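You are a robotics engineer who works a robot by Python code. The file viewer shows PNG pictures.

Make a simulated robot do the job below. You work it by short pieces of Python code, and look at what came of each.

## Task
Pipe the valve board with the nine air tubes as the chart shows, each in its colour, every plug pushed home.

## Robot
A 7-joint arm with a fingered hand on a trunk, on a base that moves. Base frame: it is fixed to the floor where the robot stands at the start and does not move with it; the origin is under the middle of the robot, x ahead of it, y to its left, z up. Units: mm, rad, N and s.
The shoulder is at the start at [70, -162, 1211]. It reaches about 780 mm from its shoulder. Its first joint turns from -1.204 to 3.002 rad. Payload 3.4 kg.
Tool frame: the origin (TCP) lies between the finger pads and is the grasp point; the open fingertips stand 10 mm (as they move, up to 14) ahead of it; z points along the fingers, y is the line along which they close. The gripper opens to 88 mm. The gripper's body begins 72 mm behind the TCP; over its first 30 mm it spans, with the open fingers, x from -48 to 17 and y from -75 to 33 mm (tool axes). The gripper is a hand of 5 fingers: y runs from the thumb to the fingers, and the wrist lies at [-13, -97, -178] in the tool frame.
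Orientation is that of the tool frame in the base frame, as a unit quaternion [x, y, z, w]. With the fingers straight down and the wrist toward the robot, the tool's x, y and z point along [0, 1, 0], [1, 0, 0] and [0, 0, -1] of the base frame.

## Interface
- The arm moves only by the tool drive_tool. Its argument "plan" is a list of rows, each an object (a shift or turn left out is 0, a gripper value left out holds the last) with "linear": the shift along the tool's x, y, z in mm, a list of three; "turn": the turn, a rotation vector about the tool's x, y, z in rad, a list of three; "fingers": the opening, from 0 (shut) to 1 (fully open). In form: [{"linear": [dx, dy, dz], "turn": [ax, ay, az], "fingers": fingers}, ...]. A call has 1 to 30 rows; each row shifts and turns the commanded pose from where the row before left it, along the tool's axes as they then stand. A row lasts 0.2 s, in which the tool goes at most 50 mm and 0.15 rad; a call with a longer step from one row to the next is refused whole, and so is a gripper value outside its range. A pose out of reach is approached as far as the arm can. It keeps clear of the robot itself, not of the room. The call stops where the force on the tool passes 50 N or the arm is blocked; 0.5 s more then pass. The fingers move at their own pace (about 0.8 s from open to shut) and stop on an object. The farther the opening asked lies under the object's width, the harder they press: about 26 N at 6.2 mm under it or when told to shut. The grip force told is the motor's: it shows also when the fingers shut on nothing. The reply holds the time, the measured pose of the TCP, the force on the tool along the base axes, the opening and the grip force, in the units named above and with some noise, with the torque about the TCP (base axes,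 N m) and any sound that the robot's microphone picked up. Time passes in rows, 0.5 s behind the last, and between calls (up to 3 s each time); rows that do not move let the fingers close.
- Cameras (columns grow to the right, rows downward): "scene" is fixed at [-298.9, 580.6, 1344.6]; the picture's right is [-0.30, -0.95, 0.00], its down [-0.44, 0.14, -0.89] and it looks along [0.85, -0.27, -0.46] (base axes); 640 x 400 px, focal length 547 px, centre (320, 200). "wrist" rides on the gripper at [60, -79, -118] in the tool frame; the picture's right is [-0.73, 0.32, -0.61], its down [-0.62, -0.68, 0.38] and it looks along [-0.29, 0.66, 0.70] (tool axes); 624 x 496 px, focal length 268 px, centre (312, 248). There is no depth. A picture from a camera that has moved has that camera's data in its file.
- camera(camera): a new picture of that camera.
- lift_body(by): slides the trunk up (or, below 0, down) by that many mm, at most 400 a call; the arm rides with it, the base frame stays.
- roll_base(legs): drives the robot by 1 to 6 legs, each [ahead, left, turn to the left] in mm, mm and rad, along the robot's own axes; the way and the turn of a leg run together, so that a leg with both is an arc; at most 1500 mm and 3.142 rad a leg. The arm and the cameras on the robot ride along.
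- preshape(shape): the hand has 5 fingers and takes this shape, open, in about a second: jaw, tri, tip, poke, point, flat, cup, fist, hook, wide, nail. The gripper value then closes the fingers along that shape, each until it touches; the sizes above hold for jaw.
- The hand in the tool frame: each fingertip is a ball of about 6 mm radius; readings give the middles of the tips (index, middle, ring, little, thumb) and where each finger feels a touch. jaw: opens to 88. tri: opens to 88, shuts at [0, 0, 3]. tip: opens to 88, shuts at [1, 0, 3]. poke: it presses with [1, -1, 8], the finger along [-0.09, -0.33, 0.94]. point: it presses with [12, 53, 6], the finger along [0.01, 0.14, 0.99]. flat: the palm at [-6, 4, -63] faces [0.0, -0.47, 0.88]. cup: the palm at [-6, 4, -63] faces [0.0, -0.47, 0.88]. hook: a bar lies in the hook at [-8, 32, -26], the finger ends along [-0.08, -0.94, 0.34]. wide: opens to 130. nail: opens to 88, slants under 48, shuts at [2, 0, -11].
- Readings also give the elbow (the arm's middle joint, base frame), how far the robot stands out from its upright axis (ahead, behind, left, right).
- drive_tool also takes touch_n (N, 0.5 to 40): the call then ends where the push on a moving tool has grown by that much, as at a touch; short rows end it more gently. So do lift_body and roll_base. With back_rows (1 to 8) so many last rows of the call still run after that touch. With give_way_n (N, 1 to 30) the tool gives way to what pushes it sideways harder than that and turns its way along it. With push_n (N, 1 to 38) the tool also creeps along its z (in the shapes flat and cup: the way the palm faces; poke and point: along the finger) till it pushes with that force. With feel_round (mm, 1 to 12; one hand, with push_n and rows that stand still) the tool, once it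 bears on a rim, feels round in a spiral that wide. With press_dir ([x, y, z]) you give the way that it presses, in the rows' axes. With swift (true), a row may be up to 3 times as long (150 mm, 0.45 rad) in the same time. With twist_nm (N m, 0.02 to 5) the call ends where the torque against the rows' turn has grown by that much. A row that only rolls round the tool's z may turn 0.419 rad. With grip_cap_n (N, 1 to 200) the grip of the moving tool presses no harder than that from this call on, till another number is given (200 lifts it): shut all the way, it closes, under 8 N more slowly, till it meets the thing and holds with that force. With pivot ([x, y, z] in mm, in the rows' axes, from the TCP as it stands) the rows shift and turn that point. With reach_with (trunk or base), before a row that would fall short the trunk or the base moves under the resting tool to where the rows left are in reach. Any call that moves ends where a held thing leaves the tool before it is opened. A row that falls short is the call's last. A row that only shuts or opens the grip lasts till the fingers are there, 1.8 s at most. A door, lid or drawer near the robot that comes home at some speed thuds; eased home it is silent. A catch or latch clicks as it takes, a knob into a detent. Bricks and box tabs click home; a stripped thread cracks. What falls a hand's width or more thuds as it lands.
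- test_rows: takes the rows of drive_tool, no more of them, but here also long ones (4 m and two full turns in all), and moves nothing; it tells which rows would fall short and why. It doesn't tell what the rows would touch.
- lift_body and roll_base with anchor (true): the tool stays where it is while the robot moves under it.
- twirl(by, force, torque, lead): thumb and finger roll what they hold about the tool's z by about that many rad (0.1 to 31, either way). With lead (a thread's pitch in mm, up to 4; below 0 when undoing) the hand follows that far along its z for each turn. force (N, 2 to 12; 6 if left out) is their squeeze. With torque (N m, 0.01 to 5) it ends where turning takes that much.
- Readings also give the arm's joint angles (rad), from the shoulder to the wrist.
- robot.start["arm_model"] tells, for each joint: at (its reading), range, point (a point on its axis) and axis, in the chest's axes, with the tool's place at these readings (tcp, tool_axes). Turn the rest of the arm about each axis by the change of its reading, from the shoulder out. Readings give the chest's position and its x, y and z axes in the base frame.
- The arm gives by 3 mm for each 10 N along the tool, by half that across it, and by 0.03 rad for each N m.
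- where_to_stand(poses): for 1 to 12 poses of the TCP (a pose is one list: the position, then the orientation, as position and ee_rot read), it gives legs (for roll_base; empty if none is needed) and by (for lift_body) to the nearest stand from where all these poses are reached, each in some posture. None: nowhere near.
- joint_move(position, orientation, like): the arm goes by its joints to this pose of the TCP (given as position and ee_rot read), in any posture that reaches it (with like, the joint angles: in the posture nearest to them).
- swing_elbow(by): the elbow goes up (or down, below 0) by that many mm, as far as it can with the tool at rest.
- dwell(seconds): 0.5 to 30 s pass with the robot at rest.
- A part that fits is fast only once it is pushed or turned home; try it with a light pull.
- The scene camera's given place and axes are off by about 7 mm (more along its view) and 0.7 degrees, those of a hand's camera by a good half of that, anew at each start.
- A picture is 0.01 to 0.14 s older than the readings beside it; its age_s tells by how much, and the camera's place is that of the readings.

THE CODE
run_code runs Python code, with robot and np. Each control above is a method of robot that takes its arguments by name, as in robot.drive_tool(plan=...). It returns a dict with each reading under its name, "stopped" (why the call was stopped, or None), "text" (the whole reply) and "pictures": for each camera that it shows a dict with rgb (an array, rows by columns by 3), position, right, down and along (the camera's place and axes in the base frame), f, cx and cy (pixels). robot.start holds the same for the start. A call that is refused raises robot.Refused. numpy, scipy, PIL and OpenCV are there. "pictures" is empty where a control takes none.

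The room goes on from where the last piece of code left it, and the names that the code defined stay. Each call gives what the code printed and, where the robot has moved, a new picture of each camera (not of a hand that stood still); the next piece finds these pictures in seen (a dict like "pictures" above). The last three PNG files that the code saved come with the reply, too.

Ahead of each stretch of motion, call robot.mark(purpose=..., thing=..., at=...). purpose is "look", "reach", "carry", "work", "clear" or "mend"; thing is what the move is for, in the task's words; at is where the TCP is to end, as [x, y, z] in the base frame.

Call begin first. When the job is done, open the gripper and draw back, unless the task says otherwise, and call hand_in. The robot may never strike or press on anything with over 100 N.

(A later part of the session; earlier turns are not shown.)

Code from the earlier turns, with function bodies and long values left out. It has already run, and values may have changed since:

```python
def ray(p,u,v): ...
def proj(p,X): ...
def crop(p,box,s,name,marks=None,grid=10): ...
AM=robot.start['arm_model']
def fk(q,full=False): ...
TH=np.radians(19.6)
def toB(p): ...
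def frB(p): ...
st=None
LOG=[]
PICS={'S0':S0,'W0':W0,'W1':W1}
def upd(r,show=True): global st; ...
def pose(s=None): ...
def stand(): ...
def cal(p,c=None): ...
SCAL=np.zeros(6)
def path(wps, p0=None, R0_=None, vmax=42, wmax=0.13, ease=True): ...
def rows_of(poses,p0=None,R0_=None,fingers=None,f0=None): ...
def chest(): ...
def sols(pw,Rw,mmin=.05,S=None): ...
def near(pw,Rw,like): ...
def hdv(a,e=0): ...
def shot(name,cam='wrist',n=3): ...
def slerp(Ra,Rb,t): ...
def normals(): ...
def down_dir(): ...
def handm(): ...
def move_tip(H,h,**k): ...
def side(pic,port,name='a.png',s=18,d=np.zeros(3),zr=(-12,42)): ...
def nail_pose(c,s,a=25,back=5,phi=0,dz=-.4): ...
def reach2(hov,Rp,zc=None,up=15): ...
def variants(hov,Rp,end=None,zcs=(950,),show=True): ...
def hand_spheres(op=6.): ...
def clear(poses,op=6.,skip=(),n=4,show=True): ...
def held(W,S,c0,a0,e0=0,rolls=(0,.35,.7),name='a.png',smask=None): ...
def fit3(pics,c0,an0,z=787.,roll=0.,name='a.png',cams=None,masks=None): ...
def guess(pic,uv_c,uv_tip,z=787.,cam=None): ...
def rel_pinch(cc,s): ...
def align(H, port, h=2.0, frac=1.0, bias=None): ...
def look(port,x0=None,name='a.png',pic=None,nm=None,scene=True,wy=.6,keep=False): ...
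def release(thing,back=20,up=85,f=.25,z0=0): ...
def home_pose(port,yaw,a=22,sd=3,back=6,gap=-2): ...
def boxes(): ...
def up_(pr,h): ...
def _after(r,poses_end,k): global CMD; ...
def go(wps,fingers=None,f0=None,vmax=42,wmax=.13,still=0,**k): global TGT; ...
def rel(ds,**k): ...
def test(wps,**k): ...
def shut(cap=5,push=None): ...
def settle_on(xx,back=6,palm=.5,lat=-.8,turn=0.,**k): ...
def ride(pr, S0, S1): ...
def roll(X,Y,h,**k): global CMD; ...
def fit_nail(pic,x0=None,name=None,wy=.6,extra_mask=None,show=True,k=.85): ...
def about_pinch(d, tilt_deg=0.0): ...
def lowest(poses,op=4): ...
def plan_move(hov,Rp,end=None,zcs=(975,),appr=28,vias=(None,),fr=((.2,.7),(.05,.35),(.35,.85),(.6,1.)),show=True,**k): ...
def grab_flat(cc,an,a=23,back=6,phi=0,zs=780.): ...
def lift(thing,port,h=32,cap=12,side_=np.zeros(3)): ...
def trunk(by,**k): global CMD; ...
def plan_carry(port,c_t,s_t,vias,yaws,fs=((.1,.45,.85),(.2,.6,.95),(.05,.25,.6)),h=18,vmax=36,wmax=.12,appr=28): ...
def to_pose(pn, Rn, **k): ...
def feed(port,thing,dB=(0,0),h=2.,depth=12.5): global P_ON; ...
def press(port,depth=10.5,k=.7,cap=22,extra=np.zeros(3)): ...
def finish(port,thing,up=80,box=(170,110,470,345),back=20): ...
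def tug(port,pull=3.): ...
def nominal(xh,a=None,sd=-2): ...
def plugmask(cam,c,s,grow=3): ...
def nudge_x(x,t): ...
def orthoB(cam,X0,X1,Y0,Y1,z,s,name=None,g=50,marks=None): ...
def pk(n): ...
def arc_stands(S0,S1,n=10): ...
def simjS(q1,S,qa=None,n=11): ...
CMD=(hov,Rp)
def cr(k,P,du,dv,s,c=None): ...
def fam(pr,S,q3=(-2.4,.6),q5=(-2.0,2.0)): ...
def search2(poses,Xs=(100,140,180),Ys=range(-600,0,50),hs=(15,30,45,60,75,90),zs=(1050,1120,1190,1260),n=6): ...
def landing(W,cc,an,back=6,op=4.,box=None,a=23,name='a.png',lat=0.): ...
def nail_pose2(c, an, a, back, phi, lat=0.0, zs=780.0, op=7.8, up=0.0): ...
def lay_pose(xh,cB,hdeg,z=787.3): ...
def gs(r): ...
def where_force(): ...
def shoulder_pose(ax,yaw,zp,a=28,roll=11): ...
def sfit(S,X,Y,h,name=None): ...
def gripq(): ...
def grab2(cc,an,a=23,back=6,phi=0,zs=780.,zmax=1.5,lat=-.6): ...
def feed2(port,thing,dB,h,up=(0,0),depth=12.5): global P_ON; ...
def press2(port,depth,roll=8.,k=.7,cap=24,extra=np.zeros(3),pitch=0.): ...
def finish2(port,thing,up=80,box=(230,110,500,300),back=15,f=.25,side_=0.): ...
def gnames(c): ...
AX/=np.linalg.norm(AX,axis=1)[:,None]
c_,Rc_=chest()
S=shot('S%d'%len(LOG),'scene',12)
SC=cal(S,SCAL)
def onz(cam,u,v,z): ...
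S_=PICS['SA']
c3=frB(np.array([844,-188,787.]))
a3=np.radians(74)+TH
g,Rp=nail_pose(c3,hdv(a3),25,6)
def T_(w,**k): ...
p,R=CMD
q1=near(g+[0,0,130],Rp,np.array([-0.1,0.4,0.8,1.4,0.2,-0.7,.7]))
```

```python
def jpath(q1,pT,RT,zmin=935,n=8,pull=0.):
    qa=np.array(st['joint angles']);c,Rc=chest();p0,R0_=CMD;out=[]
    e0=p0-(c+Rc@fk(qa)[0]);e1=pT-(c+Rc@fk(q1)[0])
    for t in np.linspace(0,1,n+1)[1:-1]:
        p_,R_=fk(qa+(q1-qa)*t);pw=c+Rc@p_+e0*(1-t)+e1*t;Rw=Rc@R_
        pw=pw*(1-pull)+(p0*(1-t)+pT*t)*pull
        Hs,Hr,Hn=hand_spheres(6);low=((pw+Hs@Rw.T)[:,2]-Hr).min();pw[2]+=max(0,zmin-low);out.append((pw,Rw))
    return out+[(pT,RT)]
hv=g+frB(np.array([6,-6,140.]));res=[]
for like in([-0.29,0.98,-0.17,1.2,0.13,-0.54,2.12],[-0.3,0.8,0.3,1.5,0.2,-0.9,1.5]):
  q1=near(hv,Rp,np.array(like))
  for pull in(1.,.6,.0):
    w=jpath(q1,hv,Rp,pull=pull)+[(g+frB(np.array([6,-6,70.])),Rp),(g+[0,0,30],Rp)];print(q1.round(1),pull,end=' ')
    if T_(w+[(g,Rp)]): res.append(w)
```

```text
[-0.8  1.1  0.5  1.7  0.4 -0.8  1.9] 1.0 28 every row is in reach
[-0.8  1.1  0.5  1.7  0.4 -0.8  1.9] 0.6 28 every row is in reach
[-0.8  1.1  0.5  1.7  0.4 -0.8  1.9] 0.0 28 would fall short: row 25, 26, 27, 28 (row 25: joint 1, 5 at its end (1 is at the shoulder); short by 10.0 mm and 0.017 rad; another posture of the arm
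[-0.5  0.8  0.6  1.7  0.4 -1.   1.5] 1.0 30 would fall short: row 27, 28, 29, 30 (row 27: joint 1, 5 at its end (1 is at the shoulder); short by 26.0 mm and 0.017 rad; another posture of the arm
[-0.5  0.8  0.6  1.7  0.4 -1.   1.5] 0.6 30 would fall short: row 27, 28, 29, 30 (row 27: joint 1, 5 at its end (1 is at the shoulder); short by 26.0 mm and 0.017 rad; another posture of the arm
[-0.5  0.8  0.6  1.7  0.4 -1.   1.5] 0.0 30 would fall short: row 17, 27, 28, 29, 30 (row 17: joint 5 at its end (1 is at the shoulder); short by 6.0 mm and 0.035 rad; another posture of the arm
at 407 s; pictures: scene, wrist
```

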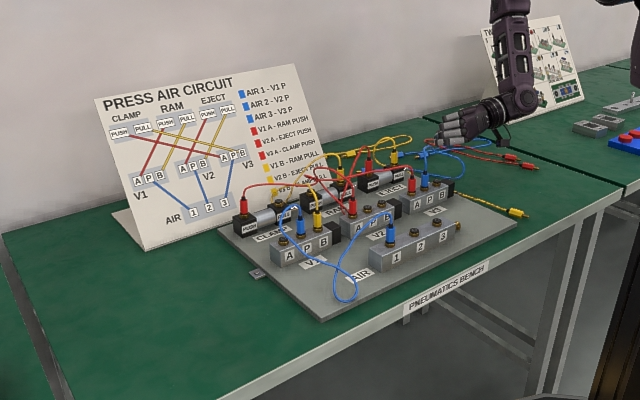

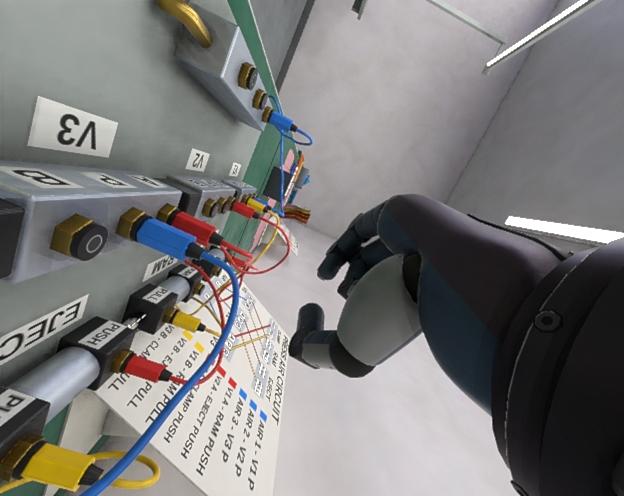

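```python
w=res[0][:-2]+[(g+frB(np.array([5,-5,58.])),Rp)];P_=path(w,*CMD);clear(P_,op=6);print(lowest(P_))
robot.mark(purpose='reach',thing='blue air tube, plug for AIR 3',at=g.tolist())
go(w,fingers=.23)
W=shot('W%d'%len(LOG));cc,an=fit3([W],c3,np.radians(70)+TH,name='b.png');print(toB(cc).round(1),np.degrees(an-TH));landing(W,cc,an,op=6.5,a=25)
clear([nail_pose(cc,hdv(an),25,6)],op=6.5,skip=('table',))
```

```text
clearance [(32.0, 'EJpullboot', 'thenar', 29), (33.8, 'EJpull', 'tbase', 29), (40.5, 'EJ', 'tIP', 29), (50.6, 'board', 'tIP', 29)]
[937. 944. 950. 954. 947. 940. 936. 936. 936. 936. 936. 936. 936. 936. 935. 935. 935. 935. 935. 935. 936. 940. 939. 935. 949. 946. 975. 952. 910. 891.]
t 413.9 stop None p [863.6 104.  833. ] F [0.1, -0.1, -0.6] open 20.1 grip 0.0 q [ 0.93  1.44 -2.    1.44  0.06 -0.59  3.03] marg -0.03
  err [-2.   3.9 -0.9] [ 1.  5. -1.] elbow [ 655. -357. 1220.] 
lying [852.2 107.7] heading 81.2 cost 8.4
[ 839.  -184.4  787. ] 61.60440084233098
  clearance [(-7.1, 'EJpull', 'thenar', 0), (-6.1, 'EJpullboot', 'cuff', 0), (-5.9, 'board', 'tIP', 0), (4.4, 'EJ', 'tbase', 0)]
at 414 s; pictures: scene, wrist, b.png, a.png
```

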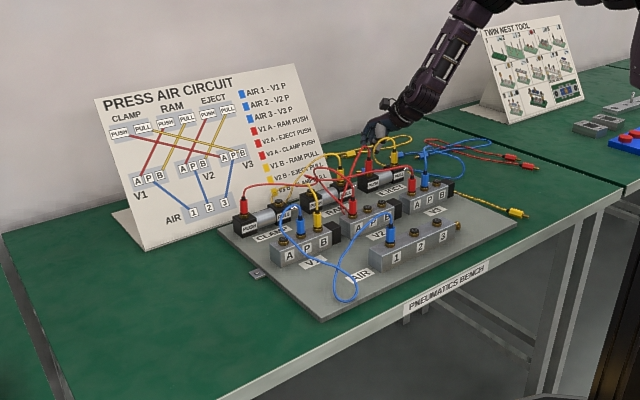

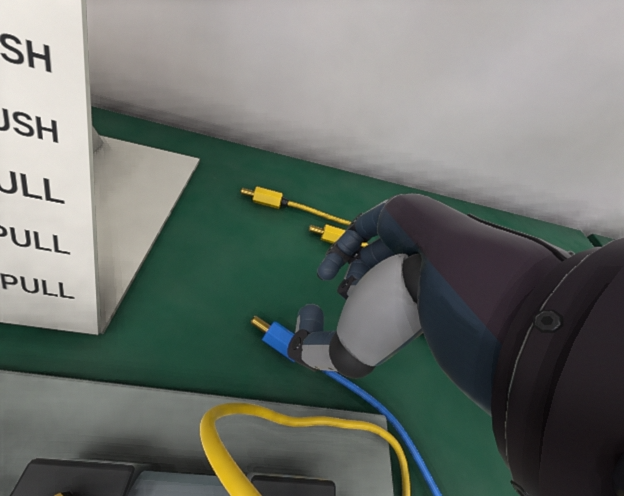

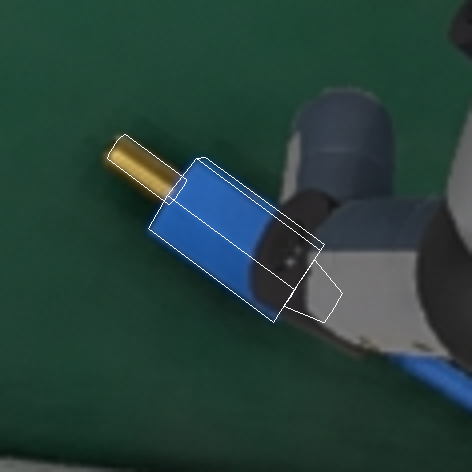

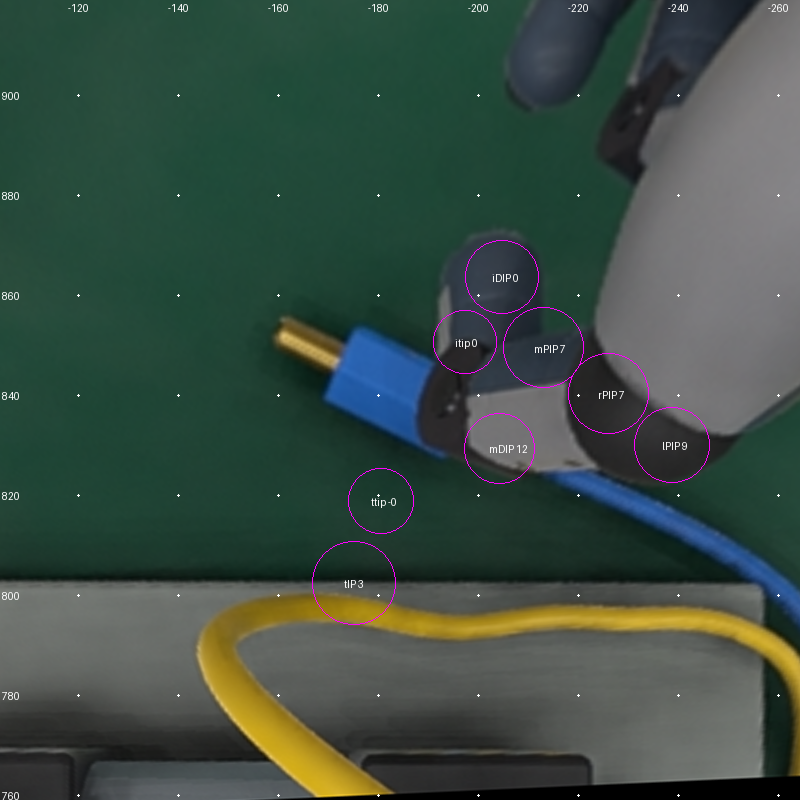

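```python
gA,RA=nail_pose2(cc,np.radians(86)+TH,24,3,-6,lat=.5,op=7.8)
Hs,Hr,Hn=hand_spheres(7.8);Hs[[5,6],1]+=3.5;X=gA+Hs@RA.T
print([(n,toB(x)[:2].round().tolist(),float(round(x[2]-r_-780,1))) for x,r_,n in zip(X,Hr,Hn) if x[2]-r_<797])
clear([(gA,RA)],op=6,skip=('table',))
cB=frB(np.array([873,-205,787.]));gB,RB=nail_pose2(cB,np.radians(100)+TH,24,3,-6,lat=.5,op=7.8)
clear([nail_pose(cB,hdv(np.radians(95)+TH),23,6)],op=7.8,skip=('table',))
T_([(gA+[0,0,14],RA),(gA,RA),(gB,RB)],vmax=12,wmax=.07)
cy3,ay3=fit3([W],frB(np.array([948,-222,787.])),np.radians(82)+TH,name=None);print(toB(cy3).round(),np.degrees(ay3-TH))
cy4,ay4=fit3([W],frB(np.array([985,-146,787.])),np.radians(78)+TH,name='a.png');print(toB(cy4).round(),np.degrees(ay4-TH))
```

```text
[('itip', [857.0, -188.0], 1.7), ('iDIP', [872.0, -190.0], 0.0), ('iPIP', [885.0, -197.0], 13.9), ('ttip', [822.0, -186.0], 4.9), ('tIP', [805.0, -188.0], 10.2), ('mDIP', [840.0, -203.0], 15.2), ('mPIP', [862.0, -203.0], 8.3), ('rPIP', [859.0, -219.0], 8.1), ('lPIP', [855.0, -235.0], 10.5)]
  clearance [(-0.7, 'board', 'tIP', 0), (19.2, 'EJ', 'tbase', 0), (20.5, 'EJpull', 'thenar', 0), (23.1, 'EJpullboot', 'cam', 0)]
  clearance [(23.8, 'EJpullboot', 'cam', 0), (27.7, 'board', 'tIP', 0), (33.8, 'EJpull', 'cam', 0), (57.0, 'EJ', 'tbase', 0)]
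10 every row is in reach
lying [966.7 109.1] heading 105.0 cost 35.9
[ 947. -222.  787.] 85.36382109079962
lying [972.3 187.2] heading 106.0 cost 14.0
[ 979. -150.  787.] 86.44936908762348
at 414 s; pictures: scene, wrist, a.png
```

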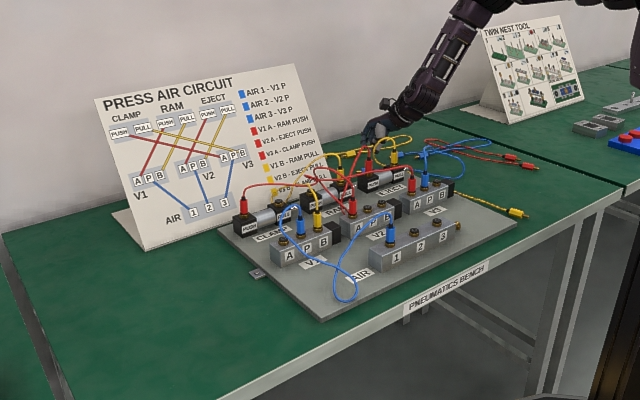

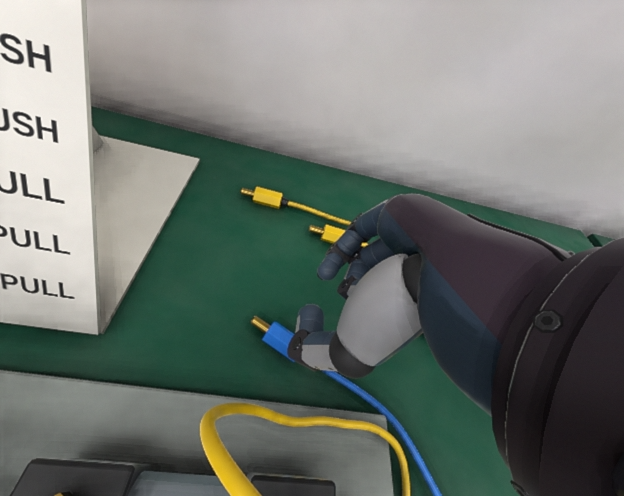

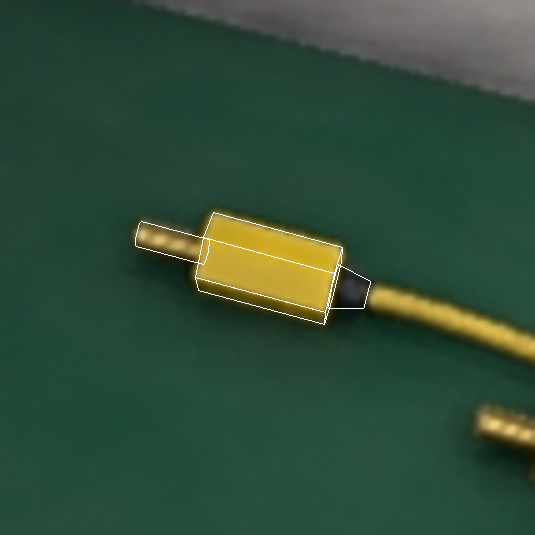

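```python
go([(gA+[0,0,16],RA),(gA+[0,0,.8],RA)],fingers=.26,vmax=12,wmax=.07);rel_pinch(cc,hdv(an));print(st.get('touch'))
W=shot('W%d'%len(LOG));xx=held(W,None,cc,an,0,rolls=(0,.5),name='a.png')
```

```text
t 415.5 stop None p [851.9 106.1 780.7] F [0.0, -0.5, 0.2] open 23.1 grip 0.0 q [ 0.44  1.31 -1.51  1.17 -0.16 -0.27  3.03] marg -0.02
  err [-0.7 -1.5  1. ] [ 0. -4.  0.] elbow [ 644. -350. 1174.] 
pinch along -3.6 lat 0.0 up 4.8 tips z [np.float64(789.3), np.float64(794.3)]
None
  costs [(np.float64(7.2), np.float64(-6.0)), (np.float64(7.2), np.float64(54.0))]
c [851.2 105.6 787.7] ang [81.8 -0.2 -5.7] pinch: along -1.4 lat 1.6 toward palm 4.1 | a 21.6 side 23.7
at 416 s; pictures: scene, wrist, a.png
```

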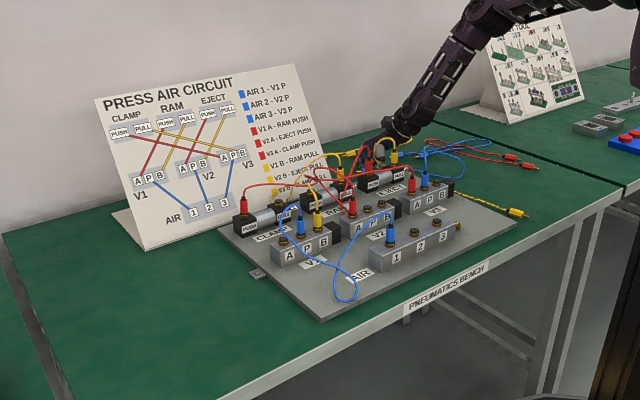

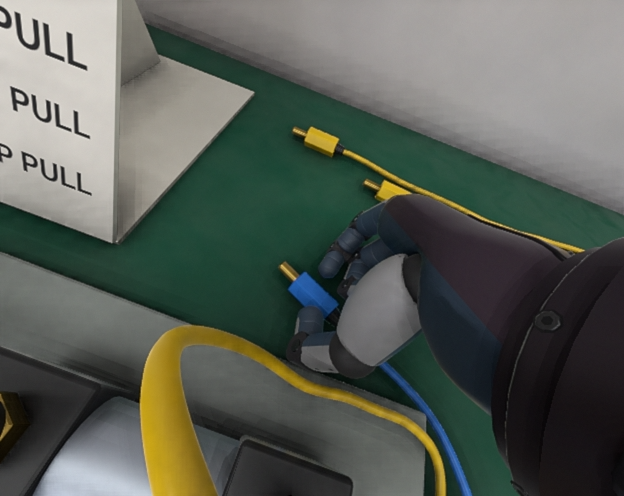

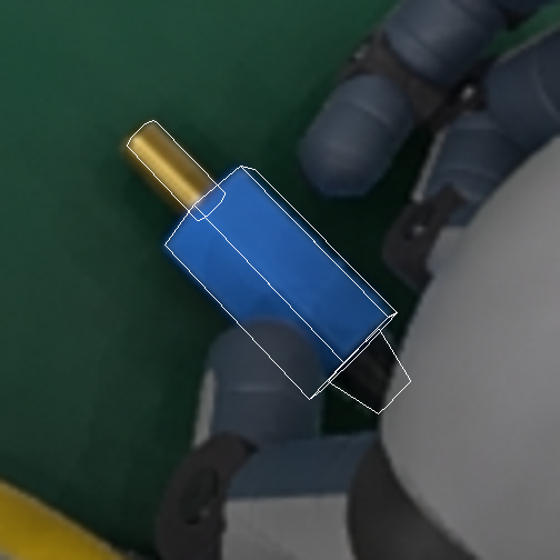

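```python
def pz(dX,dY,h,phi,back=4,up=.3):
    return nail_pose2(cc+frB(np.array([dX,dY,0.])),np.radians(h)+TH,24,back,phi,op=6.,up=up)
w=[pz(4,0,87,-6,3),pz(13,-1,91,-3),pz(30,-3,97,0,5,.6)];clear(path(w,*CMD,vmax=7,wmax=.05),op=5,skip=('table',))
if T_(w,vmax=7,wmax=.05):
    go(w,fingers=.2,vmax=7,wmax=.05);print(st.get('touch'))
    W=shot('W%d'%len(LOG));c2,an2=fit3([W],cc+frB(np.array([31,-3,0.])),np.radians(88)+TH,name='a.png');print(toB(c2).round(1),np.degrees(an2-TH));rel_pinch(c2,hdv(an2))
    clear([nail_pose(c2,hdv(an2),23,6)],op=7,skip=('table',))
```

```text
clearance [(2.2, 'board', 'tIP', 0), (18.5, 'EJpullboot', 'cam', 2), (22.8, 'EJ', 'tbase', 0), (24.2, 'EJpull', 'thenar', 0)]
6 every row is in reach
t 417.2 stop None p [885.1 112.4 776.7] F [-0.6, 0.6, 1.7] open 15.8 grip 1.0 q [ 0.02  1.14 -0.75  0.87 -0.66  0.    2.97] marg 0.03
  err [ 1.8 -1.   0.3] [-1. -2.  2.] elbow [ 621. -366. 1126.] 
[None, None, None, None, [1.0, -10.0, -10.0]]
lying [885.2 111.8] heading 100.3 cost 10.7
[ 871.4 -191.6  787. ] 80.65649208127103
pinch along -2.2 lat -0.2 up 1.2 tips z [np.float64(787.5), np.float64(788.9)]
  clearance [(22.9, 'board', 'tMP', 0), (25.2, 'EJpullboot', 'cam', 0), (34.6, 'EJpull', 'cam', 0), (36.6, 'EJ', 'thenar', 0)]
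at 417 s; pictures: scene, wrist, a.png
```

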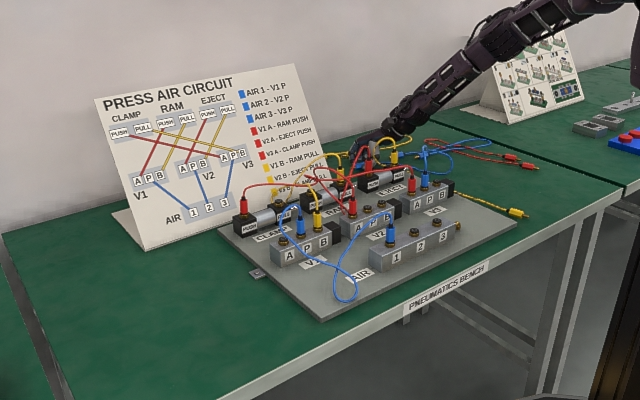

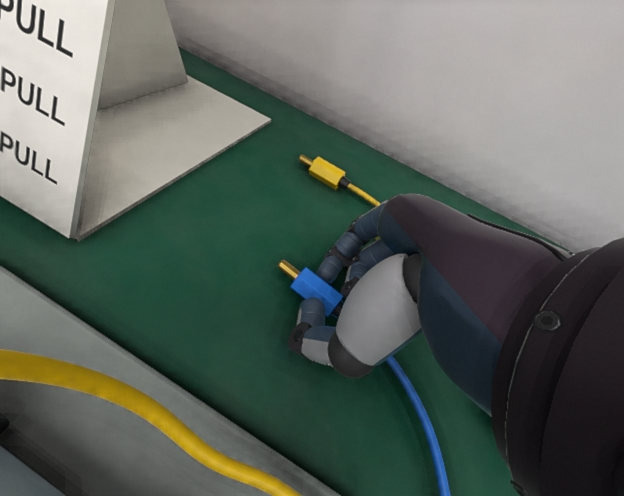

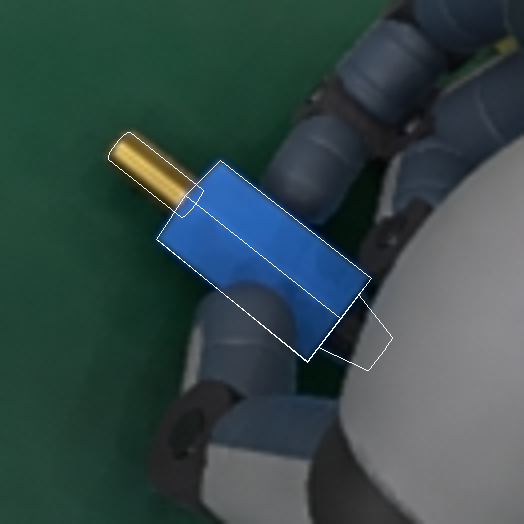

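```python
g,Rp=nail_pose(c2,hdv(an2+np.radians(2)),23,6)
w=[CMD,(g+[0,0,.8],Rp)]
if T_(w[1:],vmax=6,wmax=.06):
    r=upd(robot.drive_tool(plan=rows_of([(CMD[0]+[0,0,.6],CMD[1])]+path(w[1:],*CMD,vmax=6,wmax=.07),*CMD,fingers=.26)));_after(r,w[1],{})
    W=shot('W%d'%len(LOG));cc,an=fit3([W],c2,an2,name='a.png');print(toB(cc).round(1),np.degrees(an-TH));rel_pinch(cc,hdv(an));print(np.degrees(np.arcsin(pose()[1][:,1]@hdv(an))))
```

```text
6 every row is in reach
t 419.3 stop None p [888.  109.7 775.6] F [-0.5, 0.2, 0.4] open 23.4 grip 0.1 q [ 0.26  1.24 -1.22  1.02 -0.05 -0.3   2.8 ] marg 0.21
lying [884.4 112.6] heading 87.1 cost 22.8
[ 871.  -190.6  787. ] 67.51757205112162
pinch along -4.8 lat 2.4 up -0.7 tips z [np.float64(785.2), np.float64(787.3)]
15.275633646103206
at 419 s; pictures: scene, wrist, a.png
```

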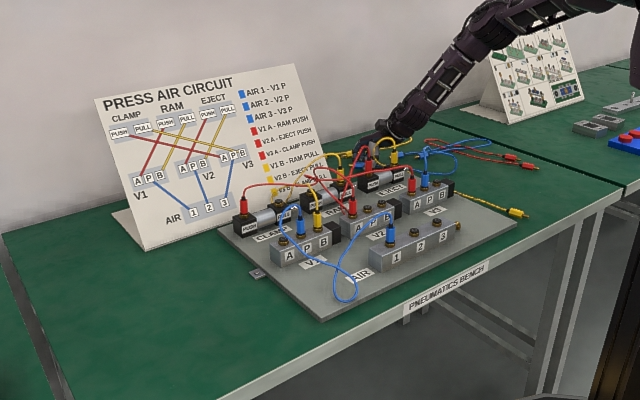

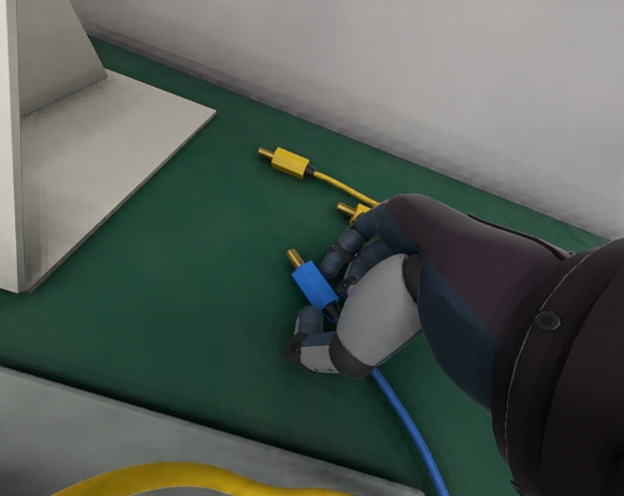

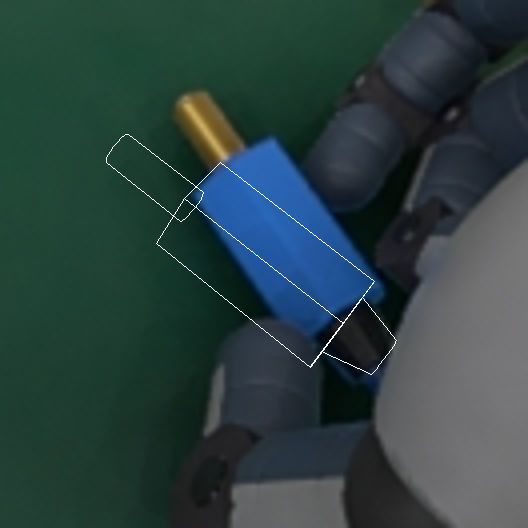

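```python
cc,an=fit3([W],c2+frB(np.array([5,0,0.])),np.radians(50)+TH,name='a.png');print(toB(cc).round(1),np.degrees(an-TH))
for h in(55,62,70):
    g,Rp=nail_pose(cc,hdv(np.radians(h)+TH),23,4);print(h,end='');clear([(g,Rp)],op=7.8,skip=('table',));T_([(g+[0,0,.8],Rp),(g+[0,0,1],Rp),(g+[0,0,60],Rp)],vmax=12,wmax=.08)
```

```text
lying [889.2 111.6] heading 67.0 cost 9.0
[ 875.1 -193.2  787. ] 47.424361103217926
55  clearance [(1.6, 'EJpullboot', 'cuff', 0), (9.9, 'EJpull', 'cuff', 0), (25.2, 'board', 'tMP', 0), (29.9, 'EJ', 'thenar', 0)]
12 every row is in reach
62  clearance [(9.8, 'EJpullboot', 'cuff', 0), (15.8, 'EJpull', 'cuff', 0), (24.6, 'board', 'tMP', 0), (30.9, 'EJ', 'thenar', 0)]
11 every row is in reach
70  clearance [(19.4, 'EJpullboot', 'wrist', 0), (24.6, 'board', 'tMP', 0), (24.9, 'EJpull', 'cuff', 0), (33.4, 'EJ', 'thenar', 0)]
9 every row is in reach
at 419 s; pictures: scene, wrist, a.png
```

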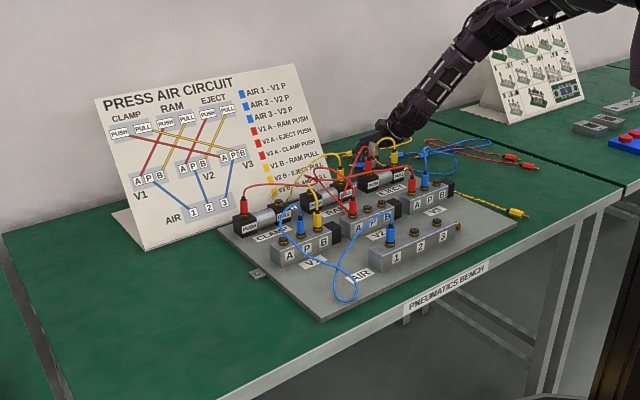

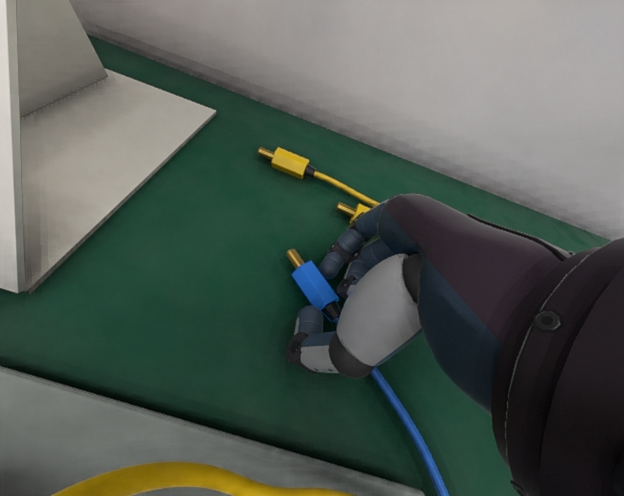

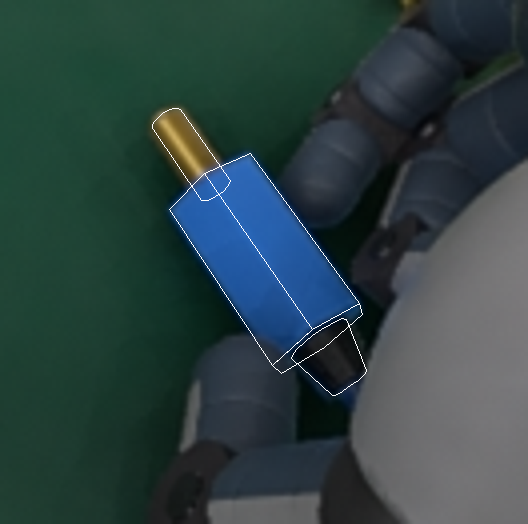

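```python
g,Rp=nail_pose(cc,hdv(np.radians(61)+TH),23,0);g=g-hdv(an)*5.5+Rp[:,1]*-.6
go([(g+[0,0,1.],Rp)],vmax=6,wmax=.08)
W=shot('W%d'%len(LOG));cc,an=fit3([W],cc,an,name='b.png');print(toB(cc).round(1),np.degrees(an-TH));d=rel_pinch(cc,hdv(an))
if -8<d@hdv(an)<-3 and np.degrees(an-TH)>42:
    r=upd(robot.drive_tool(plan=[{'linear':[0,0,0]}]*2,push_n=2.5,press_dir=down_dir()));_after(r,None,{});d=rel_pinch(cc,hdv(an));print(st.get('touch'))
    if d[2]<1.5:
        shut(5,2.5);W=shot('W%d'%len(LOG));xx=held(W,None,cc,an+.15,0,rolls=(0,.5),name='a.png')
```

```text
t 420.8 stop None p [887.1 110.2 778.9] F [0.9, 0.0, 0.0] open 23.4 grip 0.2 q [ 0.31  1.19 -1.17  1.1   0.32 -0.66  2.67] marg 0.33
  err [-0.7  1.1  2.1] [-1. -1. -2.] elbow [ 636. -341. 1139.] 
lying [887.8 112.3] heading 59.5 cost 20.6
[ 874. -192.  787.] 39.86312705444669
pinch along -4.2 lat -0.8 up 2.6 tips z [np.float64(788.6), np.float64(790.5)]
at 422 s; pictures: scene, wrist, b.png
```

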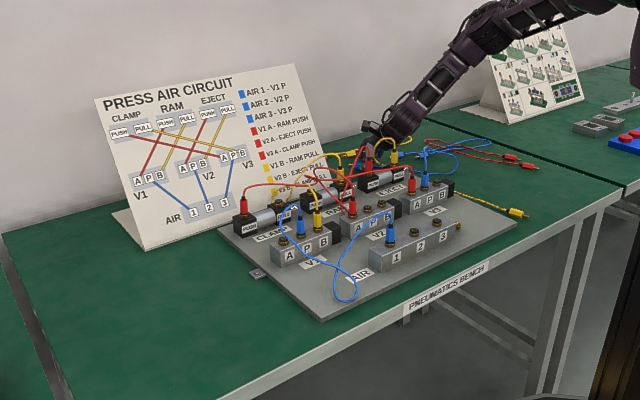

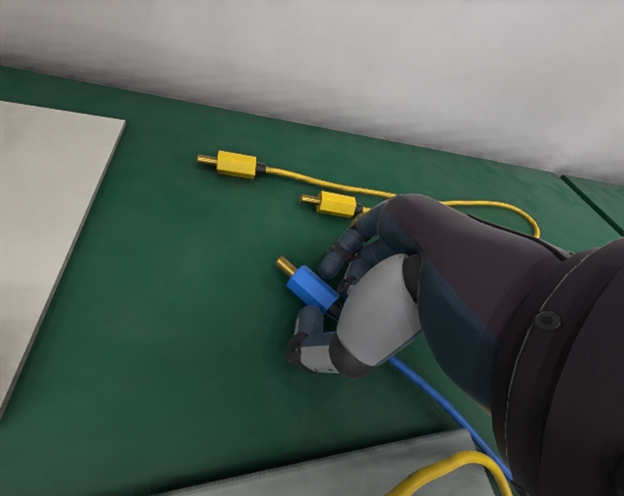

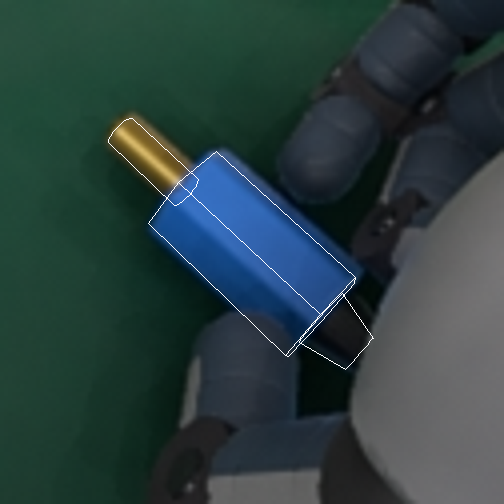

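```python
r=upd(robot.drive_tool(plan=[{'linear':[0,0,0]}]*2,push_n=2.5,press_dir=down_dir()));_after(r,None,{});d=rel_pinch(cc,hdv(an));print(st.get('touch'))
if d[2]<1.6:
    shut(5,2.5);W=shot('W%d'%len(LOG));xx=held(W,None,cc,an+.2,0,rolls=(0,.5),name='a.png')
else: where_force()
```

```text
t 422.2 stop None p [886.3 110.1 776.2] F [0.4, -0.2, 0.0] open 23.4 grip 0.1 q [ 0.31  1.19 -1.17  1.09  0.32 -0.66  2.67] marg 0.33
pinch along -5.1 lat -1.6 up 0.5 tips z [np.float64(787.3), np.float64(787.8)]
[[-2.2, 13.8, -5.0], None, None, None, None]
t 423.8 stop None p [888.6 110.3 775.3] F [-0.5, -0.2, 3.4] open 10.9 grip 4.6 q [ 0.31  1.18 -1.16  1.08  0.32 -0.65  2.67] marg 0.33
   [3.2, 10.4, -11.3] [3.1, -12.7, -11.7]
   index centre [  3.2  10.4 -11.3] z 787.0 touch-centre (tool) [-1.4 -1.9  2.5] elev -56.0
   thumb centre [  3.1 -12.7 -11.7] z 787.3 touch-centre (tool) [-3.   2.4  2.5] elev -49.0
  costs [(np.float64(9.7), np.float64(-22.0)), (np.float64(16.3), np.float64(8.0))]
c [888.6 113.2 789.5] ang [ 65.8  -0.5 -22. ] pinch: along -4.4 lat -0.7 toward palm -2.3 | a 23.4 side 14.8
at 424 s; pictures: scene, wrist, a.png
```

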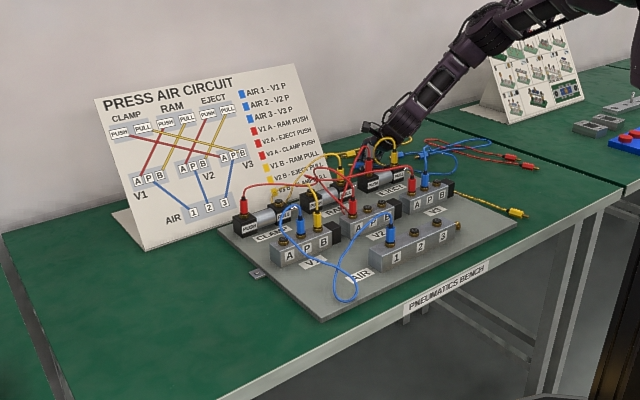

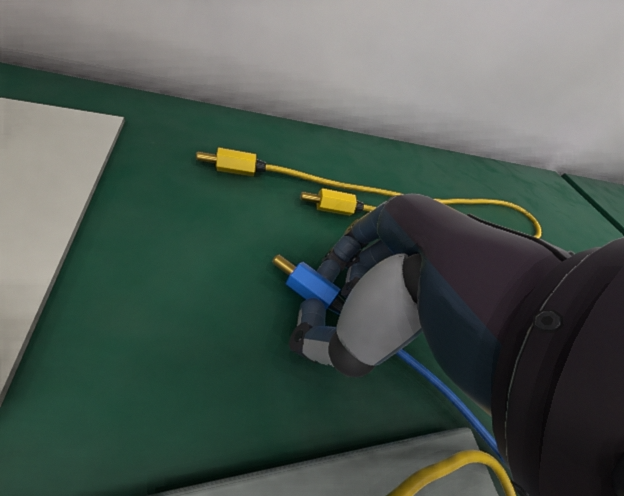

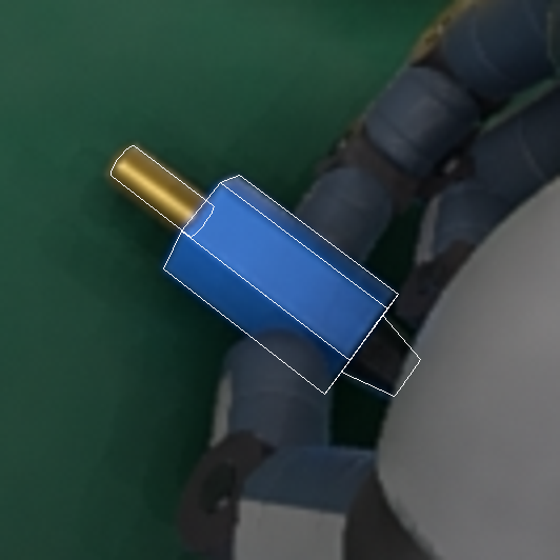

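```python
xh=lift('blue air tube, plug for AIR 3','AIR3',side_=frB(np.array([6,-4,0.])))
```

```text
t 425.1 stop None p [893.9 108.2 807.5] F [0.2, 0.0, -0.4] open 8.9 grip 11.5 q [ 0.31  1.28 -1.15  1.2   0.37 -0.69  2.64] marg 0.36
  moved [ 5.3 -2.1 32.2] asked [ 7.  -1.8 32. ]  [3.1, 9.4, -10.8] [1.1, -12.1, -12.0] 
   index centre [  3.1   9.4 -10.8] z 818.7 touch-centre (tool) [ 0.5 -2.9  0.3] elev -2.0
   thumb centre [  1.1 -12.1 -12. ] z 819.0 touch-centre (tool) [-0.4  3.2 -0.3] elev 2.0
held c [  7.3   0.4 -10.3] a 21.6 side 6.8 roll 7.0 ahead 5.4 off [-0.8  0.9] cost [np.float64(11.1), np.float64(11.2), np.float64(11.2), np.float64(14.9)] tips [[31.8, 3.5, -0.6], [31.8, 3.5, -0.6], [31.8, 3.5, -0.6]]
   ray correction 1.0
at 425 s; pictures: scene, wrist, a.png
```

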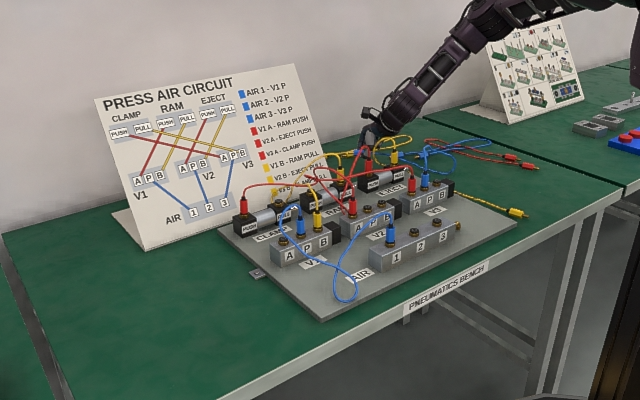

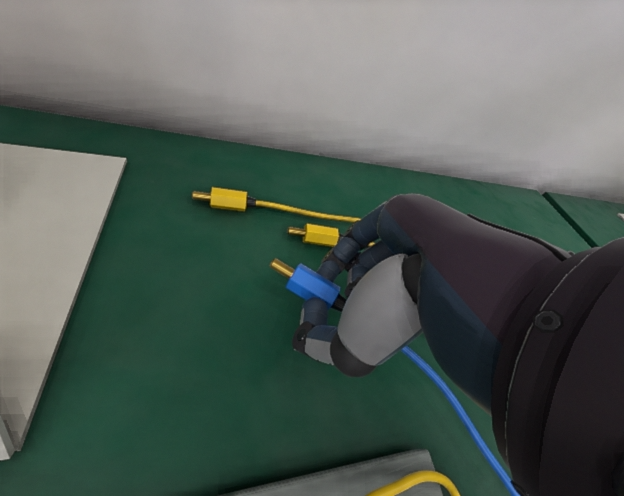

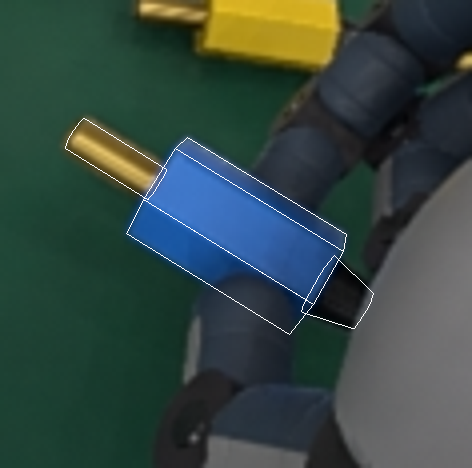

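```python
c_t,s_t=nominal(xh,20,3)
w=plan_carry('AIR3',c_t,s_t,[(870,-215,950),(760,-190,1005),(640,-115,1005),(520,-68,960)],(100,110,92),fs=((.05,.3,.65,.95),(.1,.45,.8,1.),(.03,.2,.5,.9)),vmax=42,wmax=.135)
```

```text
100 (0.05, 0.3, 0.65, 0.95) 25 would fall short: row 16 (row 16: joint 4 at its end (1 is at the shoulder); short by 7.0 mm and 0.035 rad; another posture of the arm reach
100 (0.1, 0.45, 0.8, 1.0) 25 every row is in reach
  clearance [(43.0, 'AIR3', 'itip', 23), (44.8, 'EJpullboot', 'thenar', 0), (48.6, 'AIR2', 'iDIP', 23), (49.7, 'EJpull', 'thenar', 0)]
   lowest over board [ 919.  958.  997. 1003.  990.  981.  971.  977.  983.  990.  995.  995.  994.  994.  987.  980.  975.  967.  983.  973.  962.  937.  897.  879.]
  clearance [(16.9, 'AIR', 'iDIP', 0), (20.9, 'AIR2', 'iPIP', 0), (36.3, 'table', 'cam', 0), (51.0, 'board', 'cam', 0)]
at 425 s; pictures: scene, wrist
```

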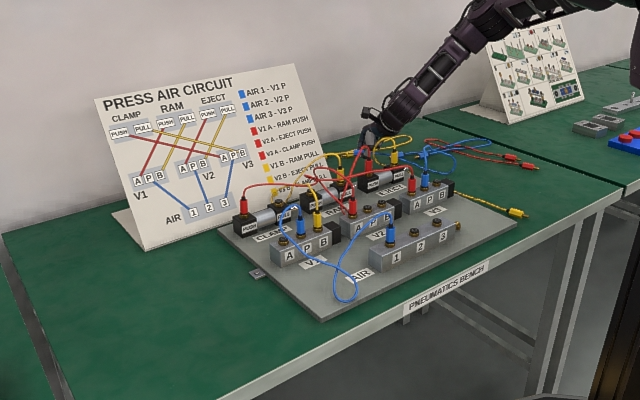

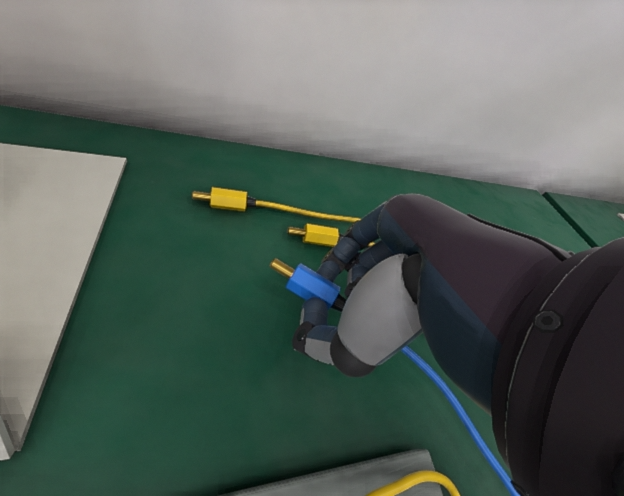

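```python
go(w,vmax=42,wmax=.135);normals()
H=look('AIR3',xh)
crop(PICS['S%d'%len(LOG)],(330,130,560,290),5,'b.png')
```

```text
t 432.8 stop None p [504.9 113.9 884. ] F [-0.7, 0.1, 0.4] open 8.4 grip 11.4 q [-0.55  0.32 -0.36  2.15 -1.13 -0.85 -0.05] marg 0.36
  err [ 2.3 -0.8 -1.3] [ 8. -3. -2.] elbow [ 390. -440.  999.] 
   index centre [  3.1   9.4 -10.8] z 884.3 touch-centre (tool) [ 0.3 -3.1 -0.3] elev -1.0
   thumb centre [  3.  -11.8 -11.7] z 885.7 touch-centre (tool) [-1.   3.5  0.2] elev 11.0
held c [  8.3   0.5 -10.1] a 21.3 side 7.5 roll 12.0 ahead 5.4 off [-0.7  0.9] cost [np.float64(15.3), np.float64(15.5), np.float64(16.1)] tips [[32.8, 4.0, -0.6], [32.8, 4.0, -0.6], [33.2, 3.3, -1.1]]
   ray correction 1.0
port shift [-0.5  1.1 -1.2] ['AIR2', 'AIR3'] cost 12.4
tip-port (bench) [ 2.4  1.4 17.1] axis [ 0.01  0.09 -1.  ] tilt 5.1
at 434 s; pictures: scene, wrist, a.png, b.png
```

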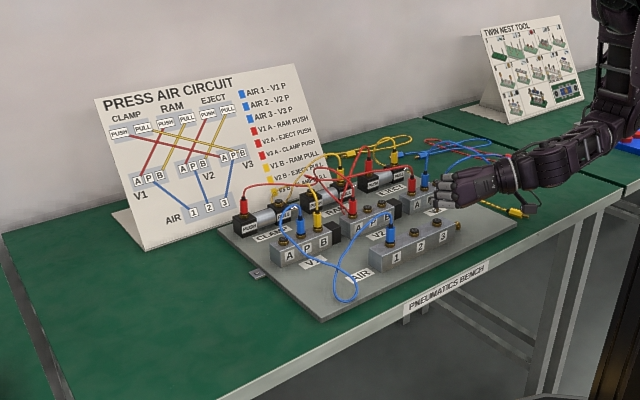

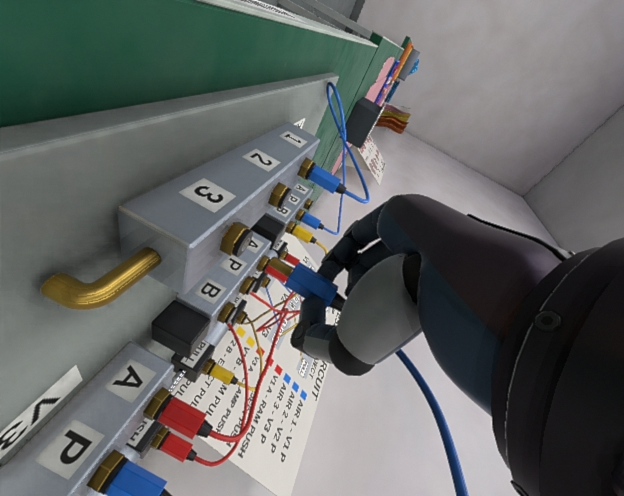

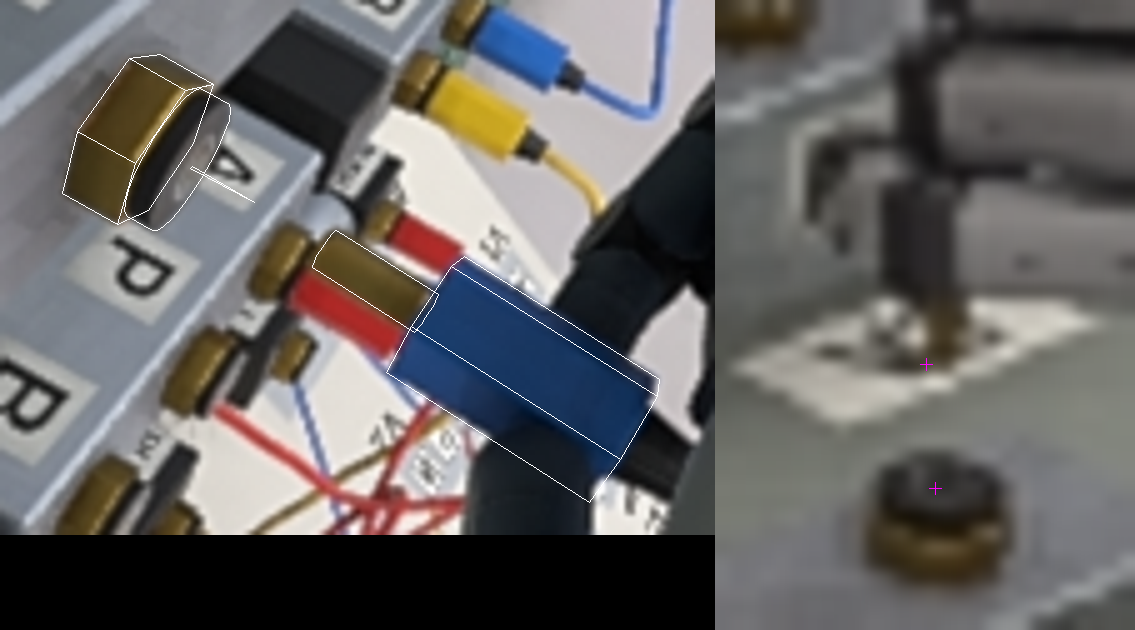

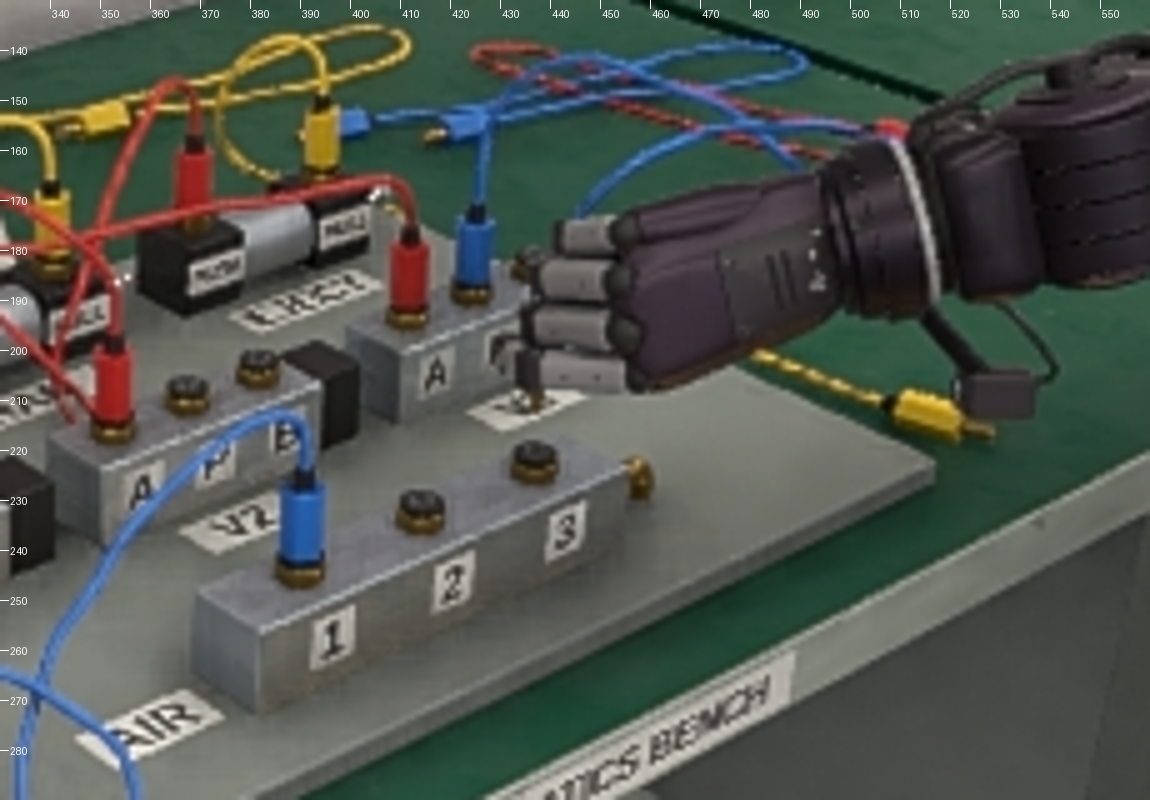

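```python
x=nudge_x(H['x'],-1.8);H=look('AIR3',x,keep=True,pic=H['W'],name=None)
pn,Rn=align(H,'AIR3',2.,frac=.45);to_pose(pn,Rn,vmax=9,wmax=.08)
H=look('AIR3',x,keep=True)
```

```text
port shift [-0.5  1.1 -1.2] ['AIR2', 'AIR3'] cost 12.4
tip-port (bench) [ 1.1  0.1 16.9] axis [ 0.01  0.09 -1.  ] tilt 5.1
t 435.1 stop None p [502.6 113.5 868.8] F [0.4, -0.4, -0.2] open 8.4 grip 11.4 q [-0.52  0.3  -0.37  2.1  -1.12 -0.85 -0.06] marg 0.42
  err [-0.3 -1.4 -0.6] [0. 1. 1.] elbow [ 386. -437.  998.] 
port shift [-0.8 -0.6 -0.4] ['AIR2', 'AIR3'] cost 14.2
tip-port (bench) [-1.2  1.   1.1] axis [ 0.01  0.05 -1.  ] tilt 2.8
at 435 s; pictures: scene, wrist, a.png
```

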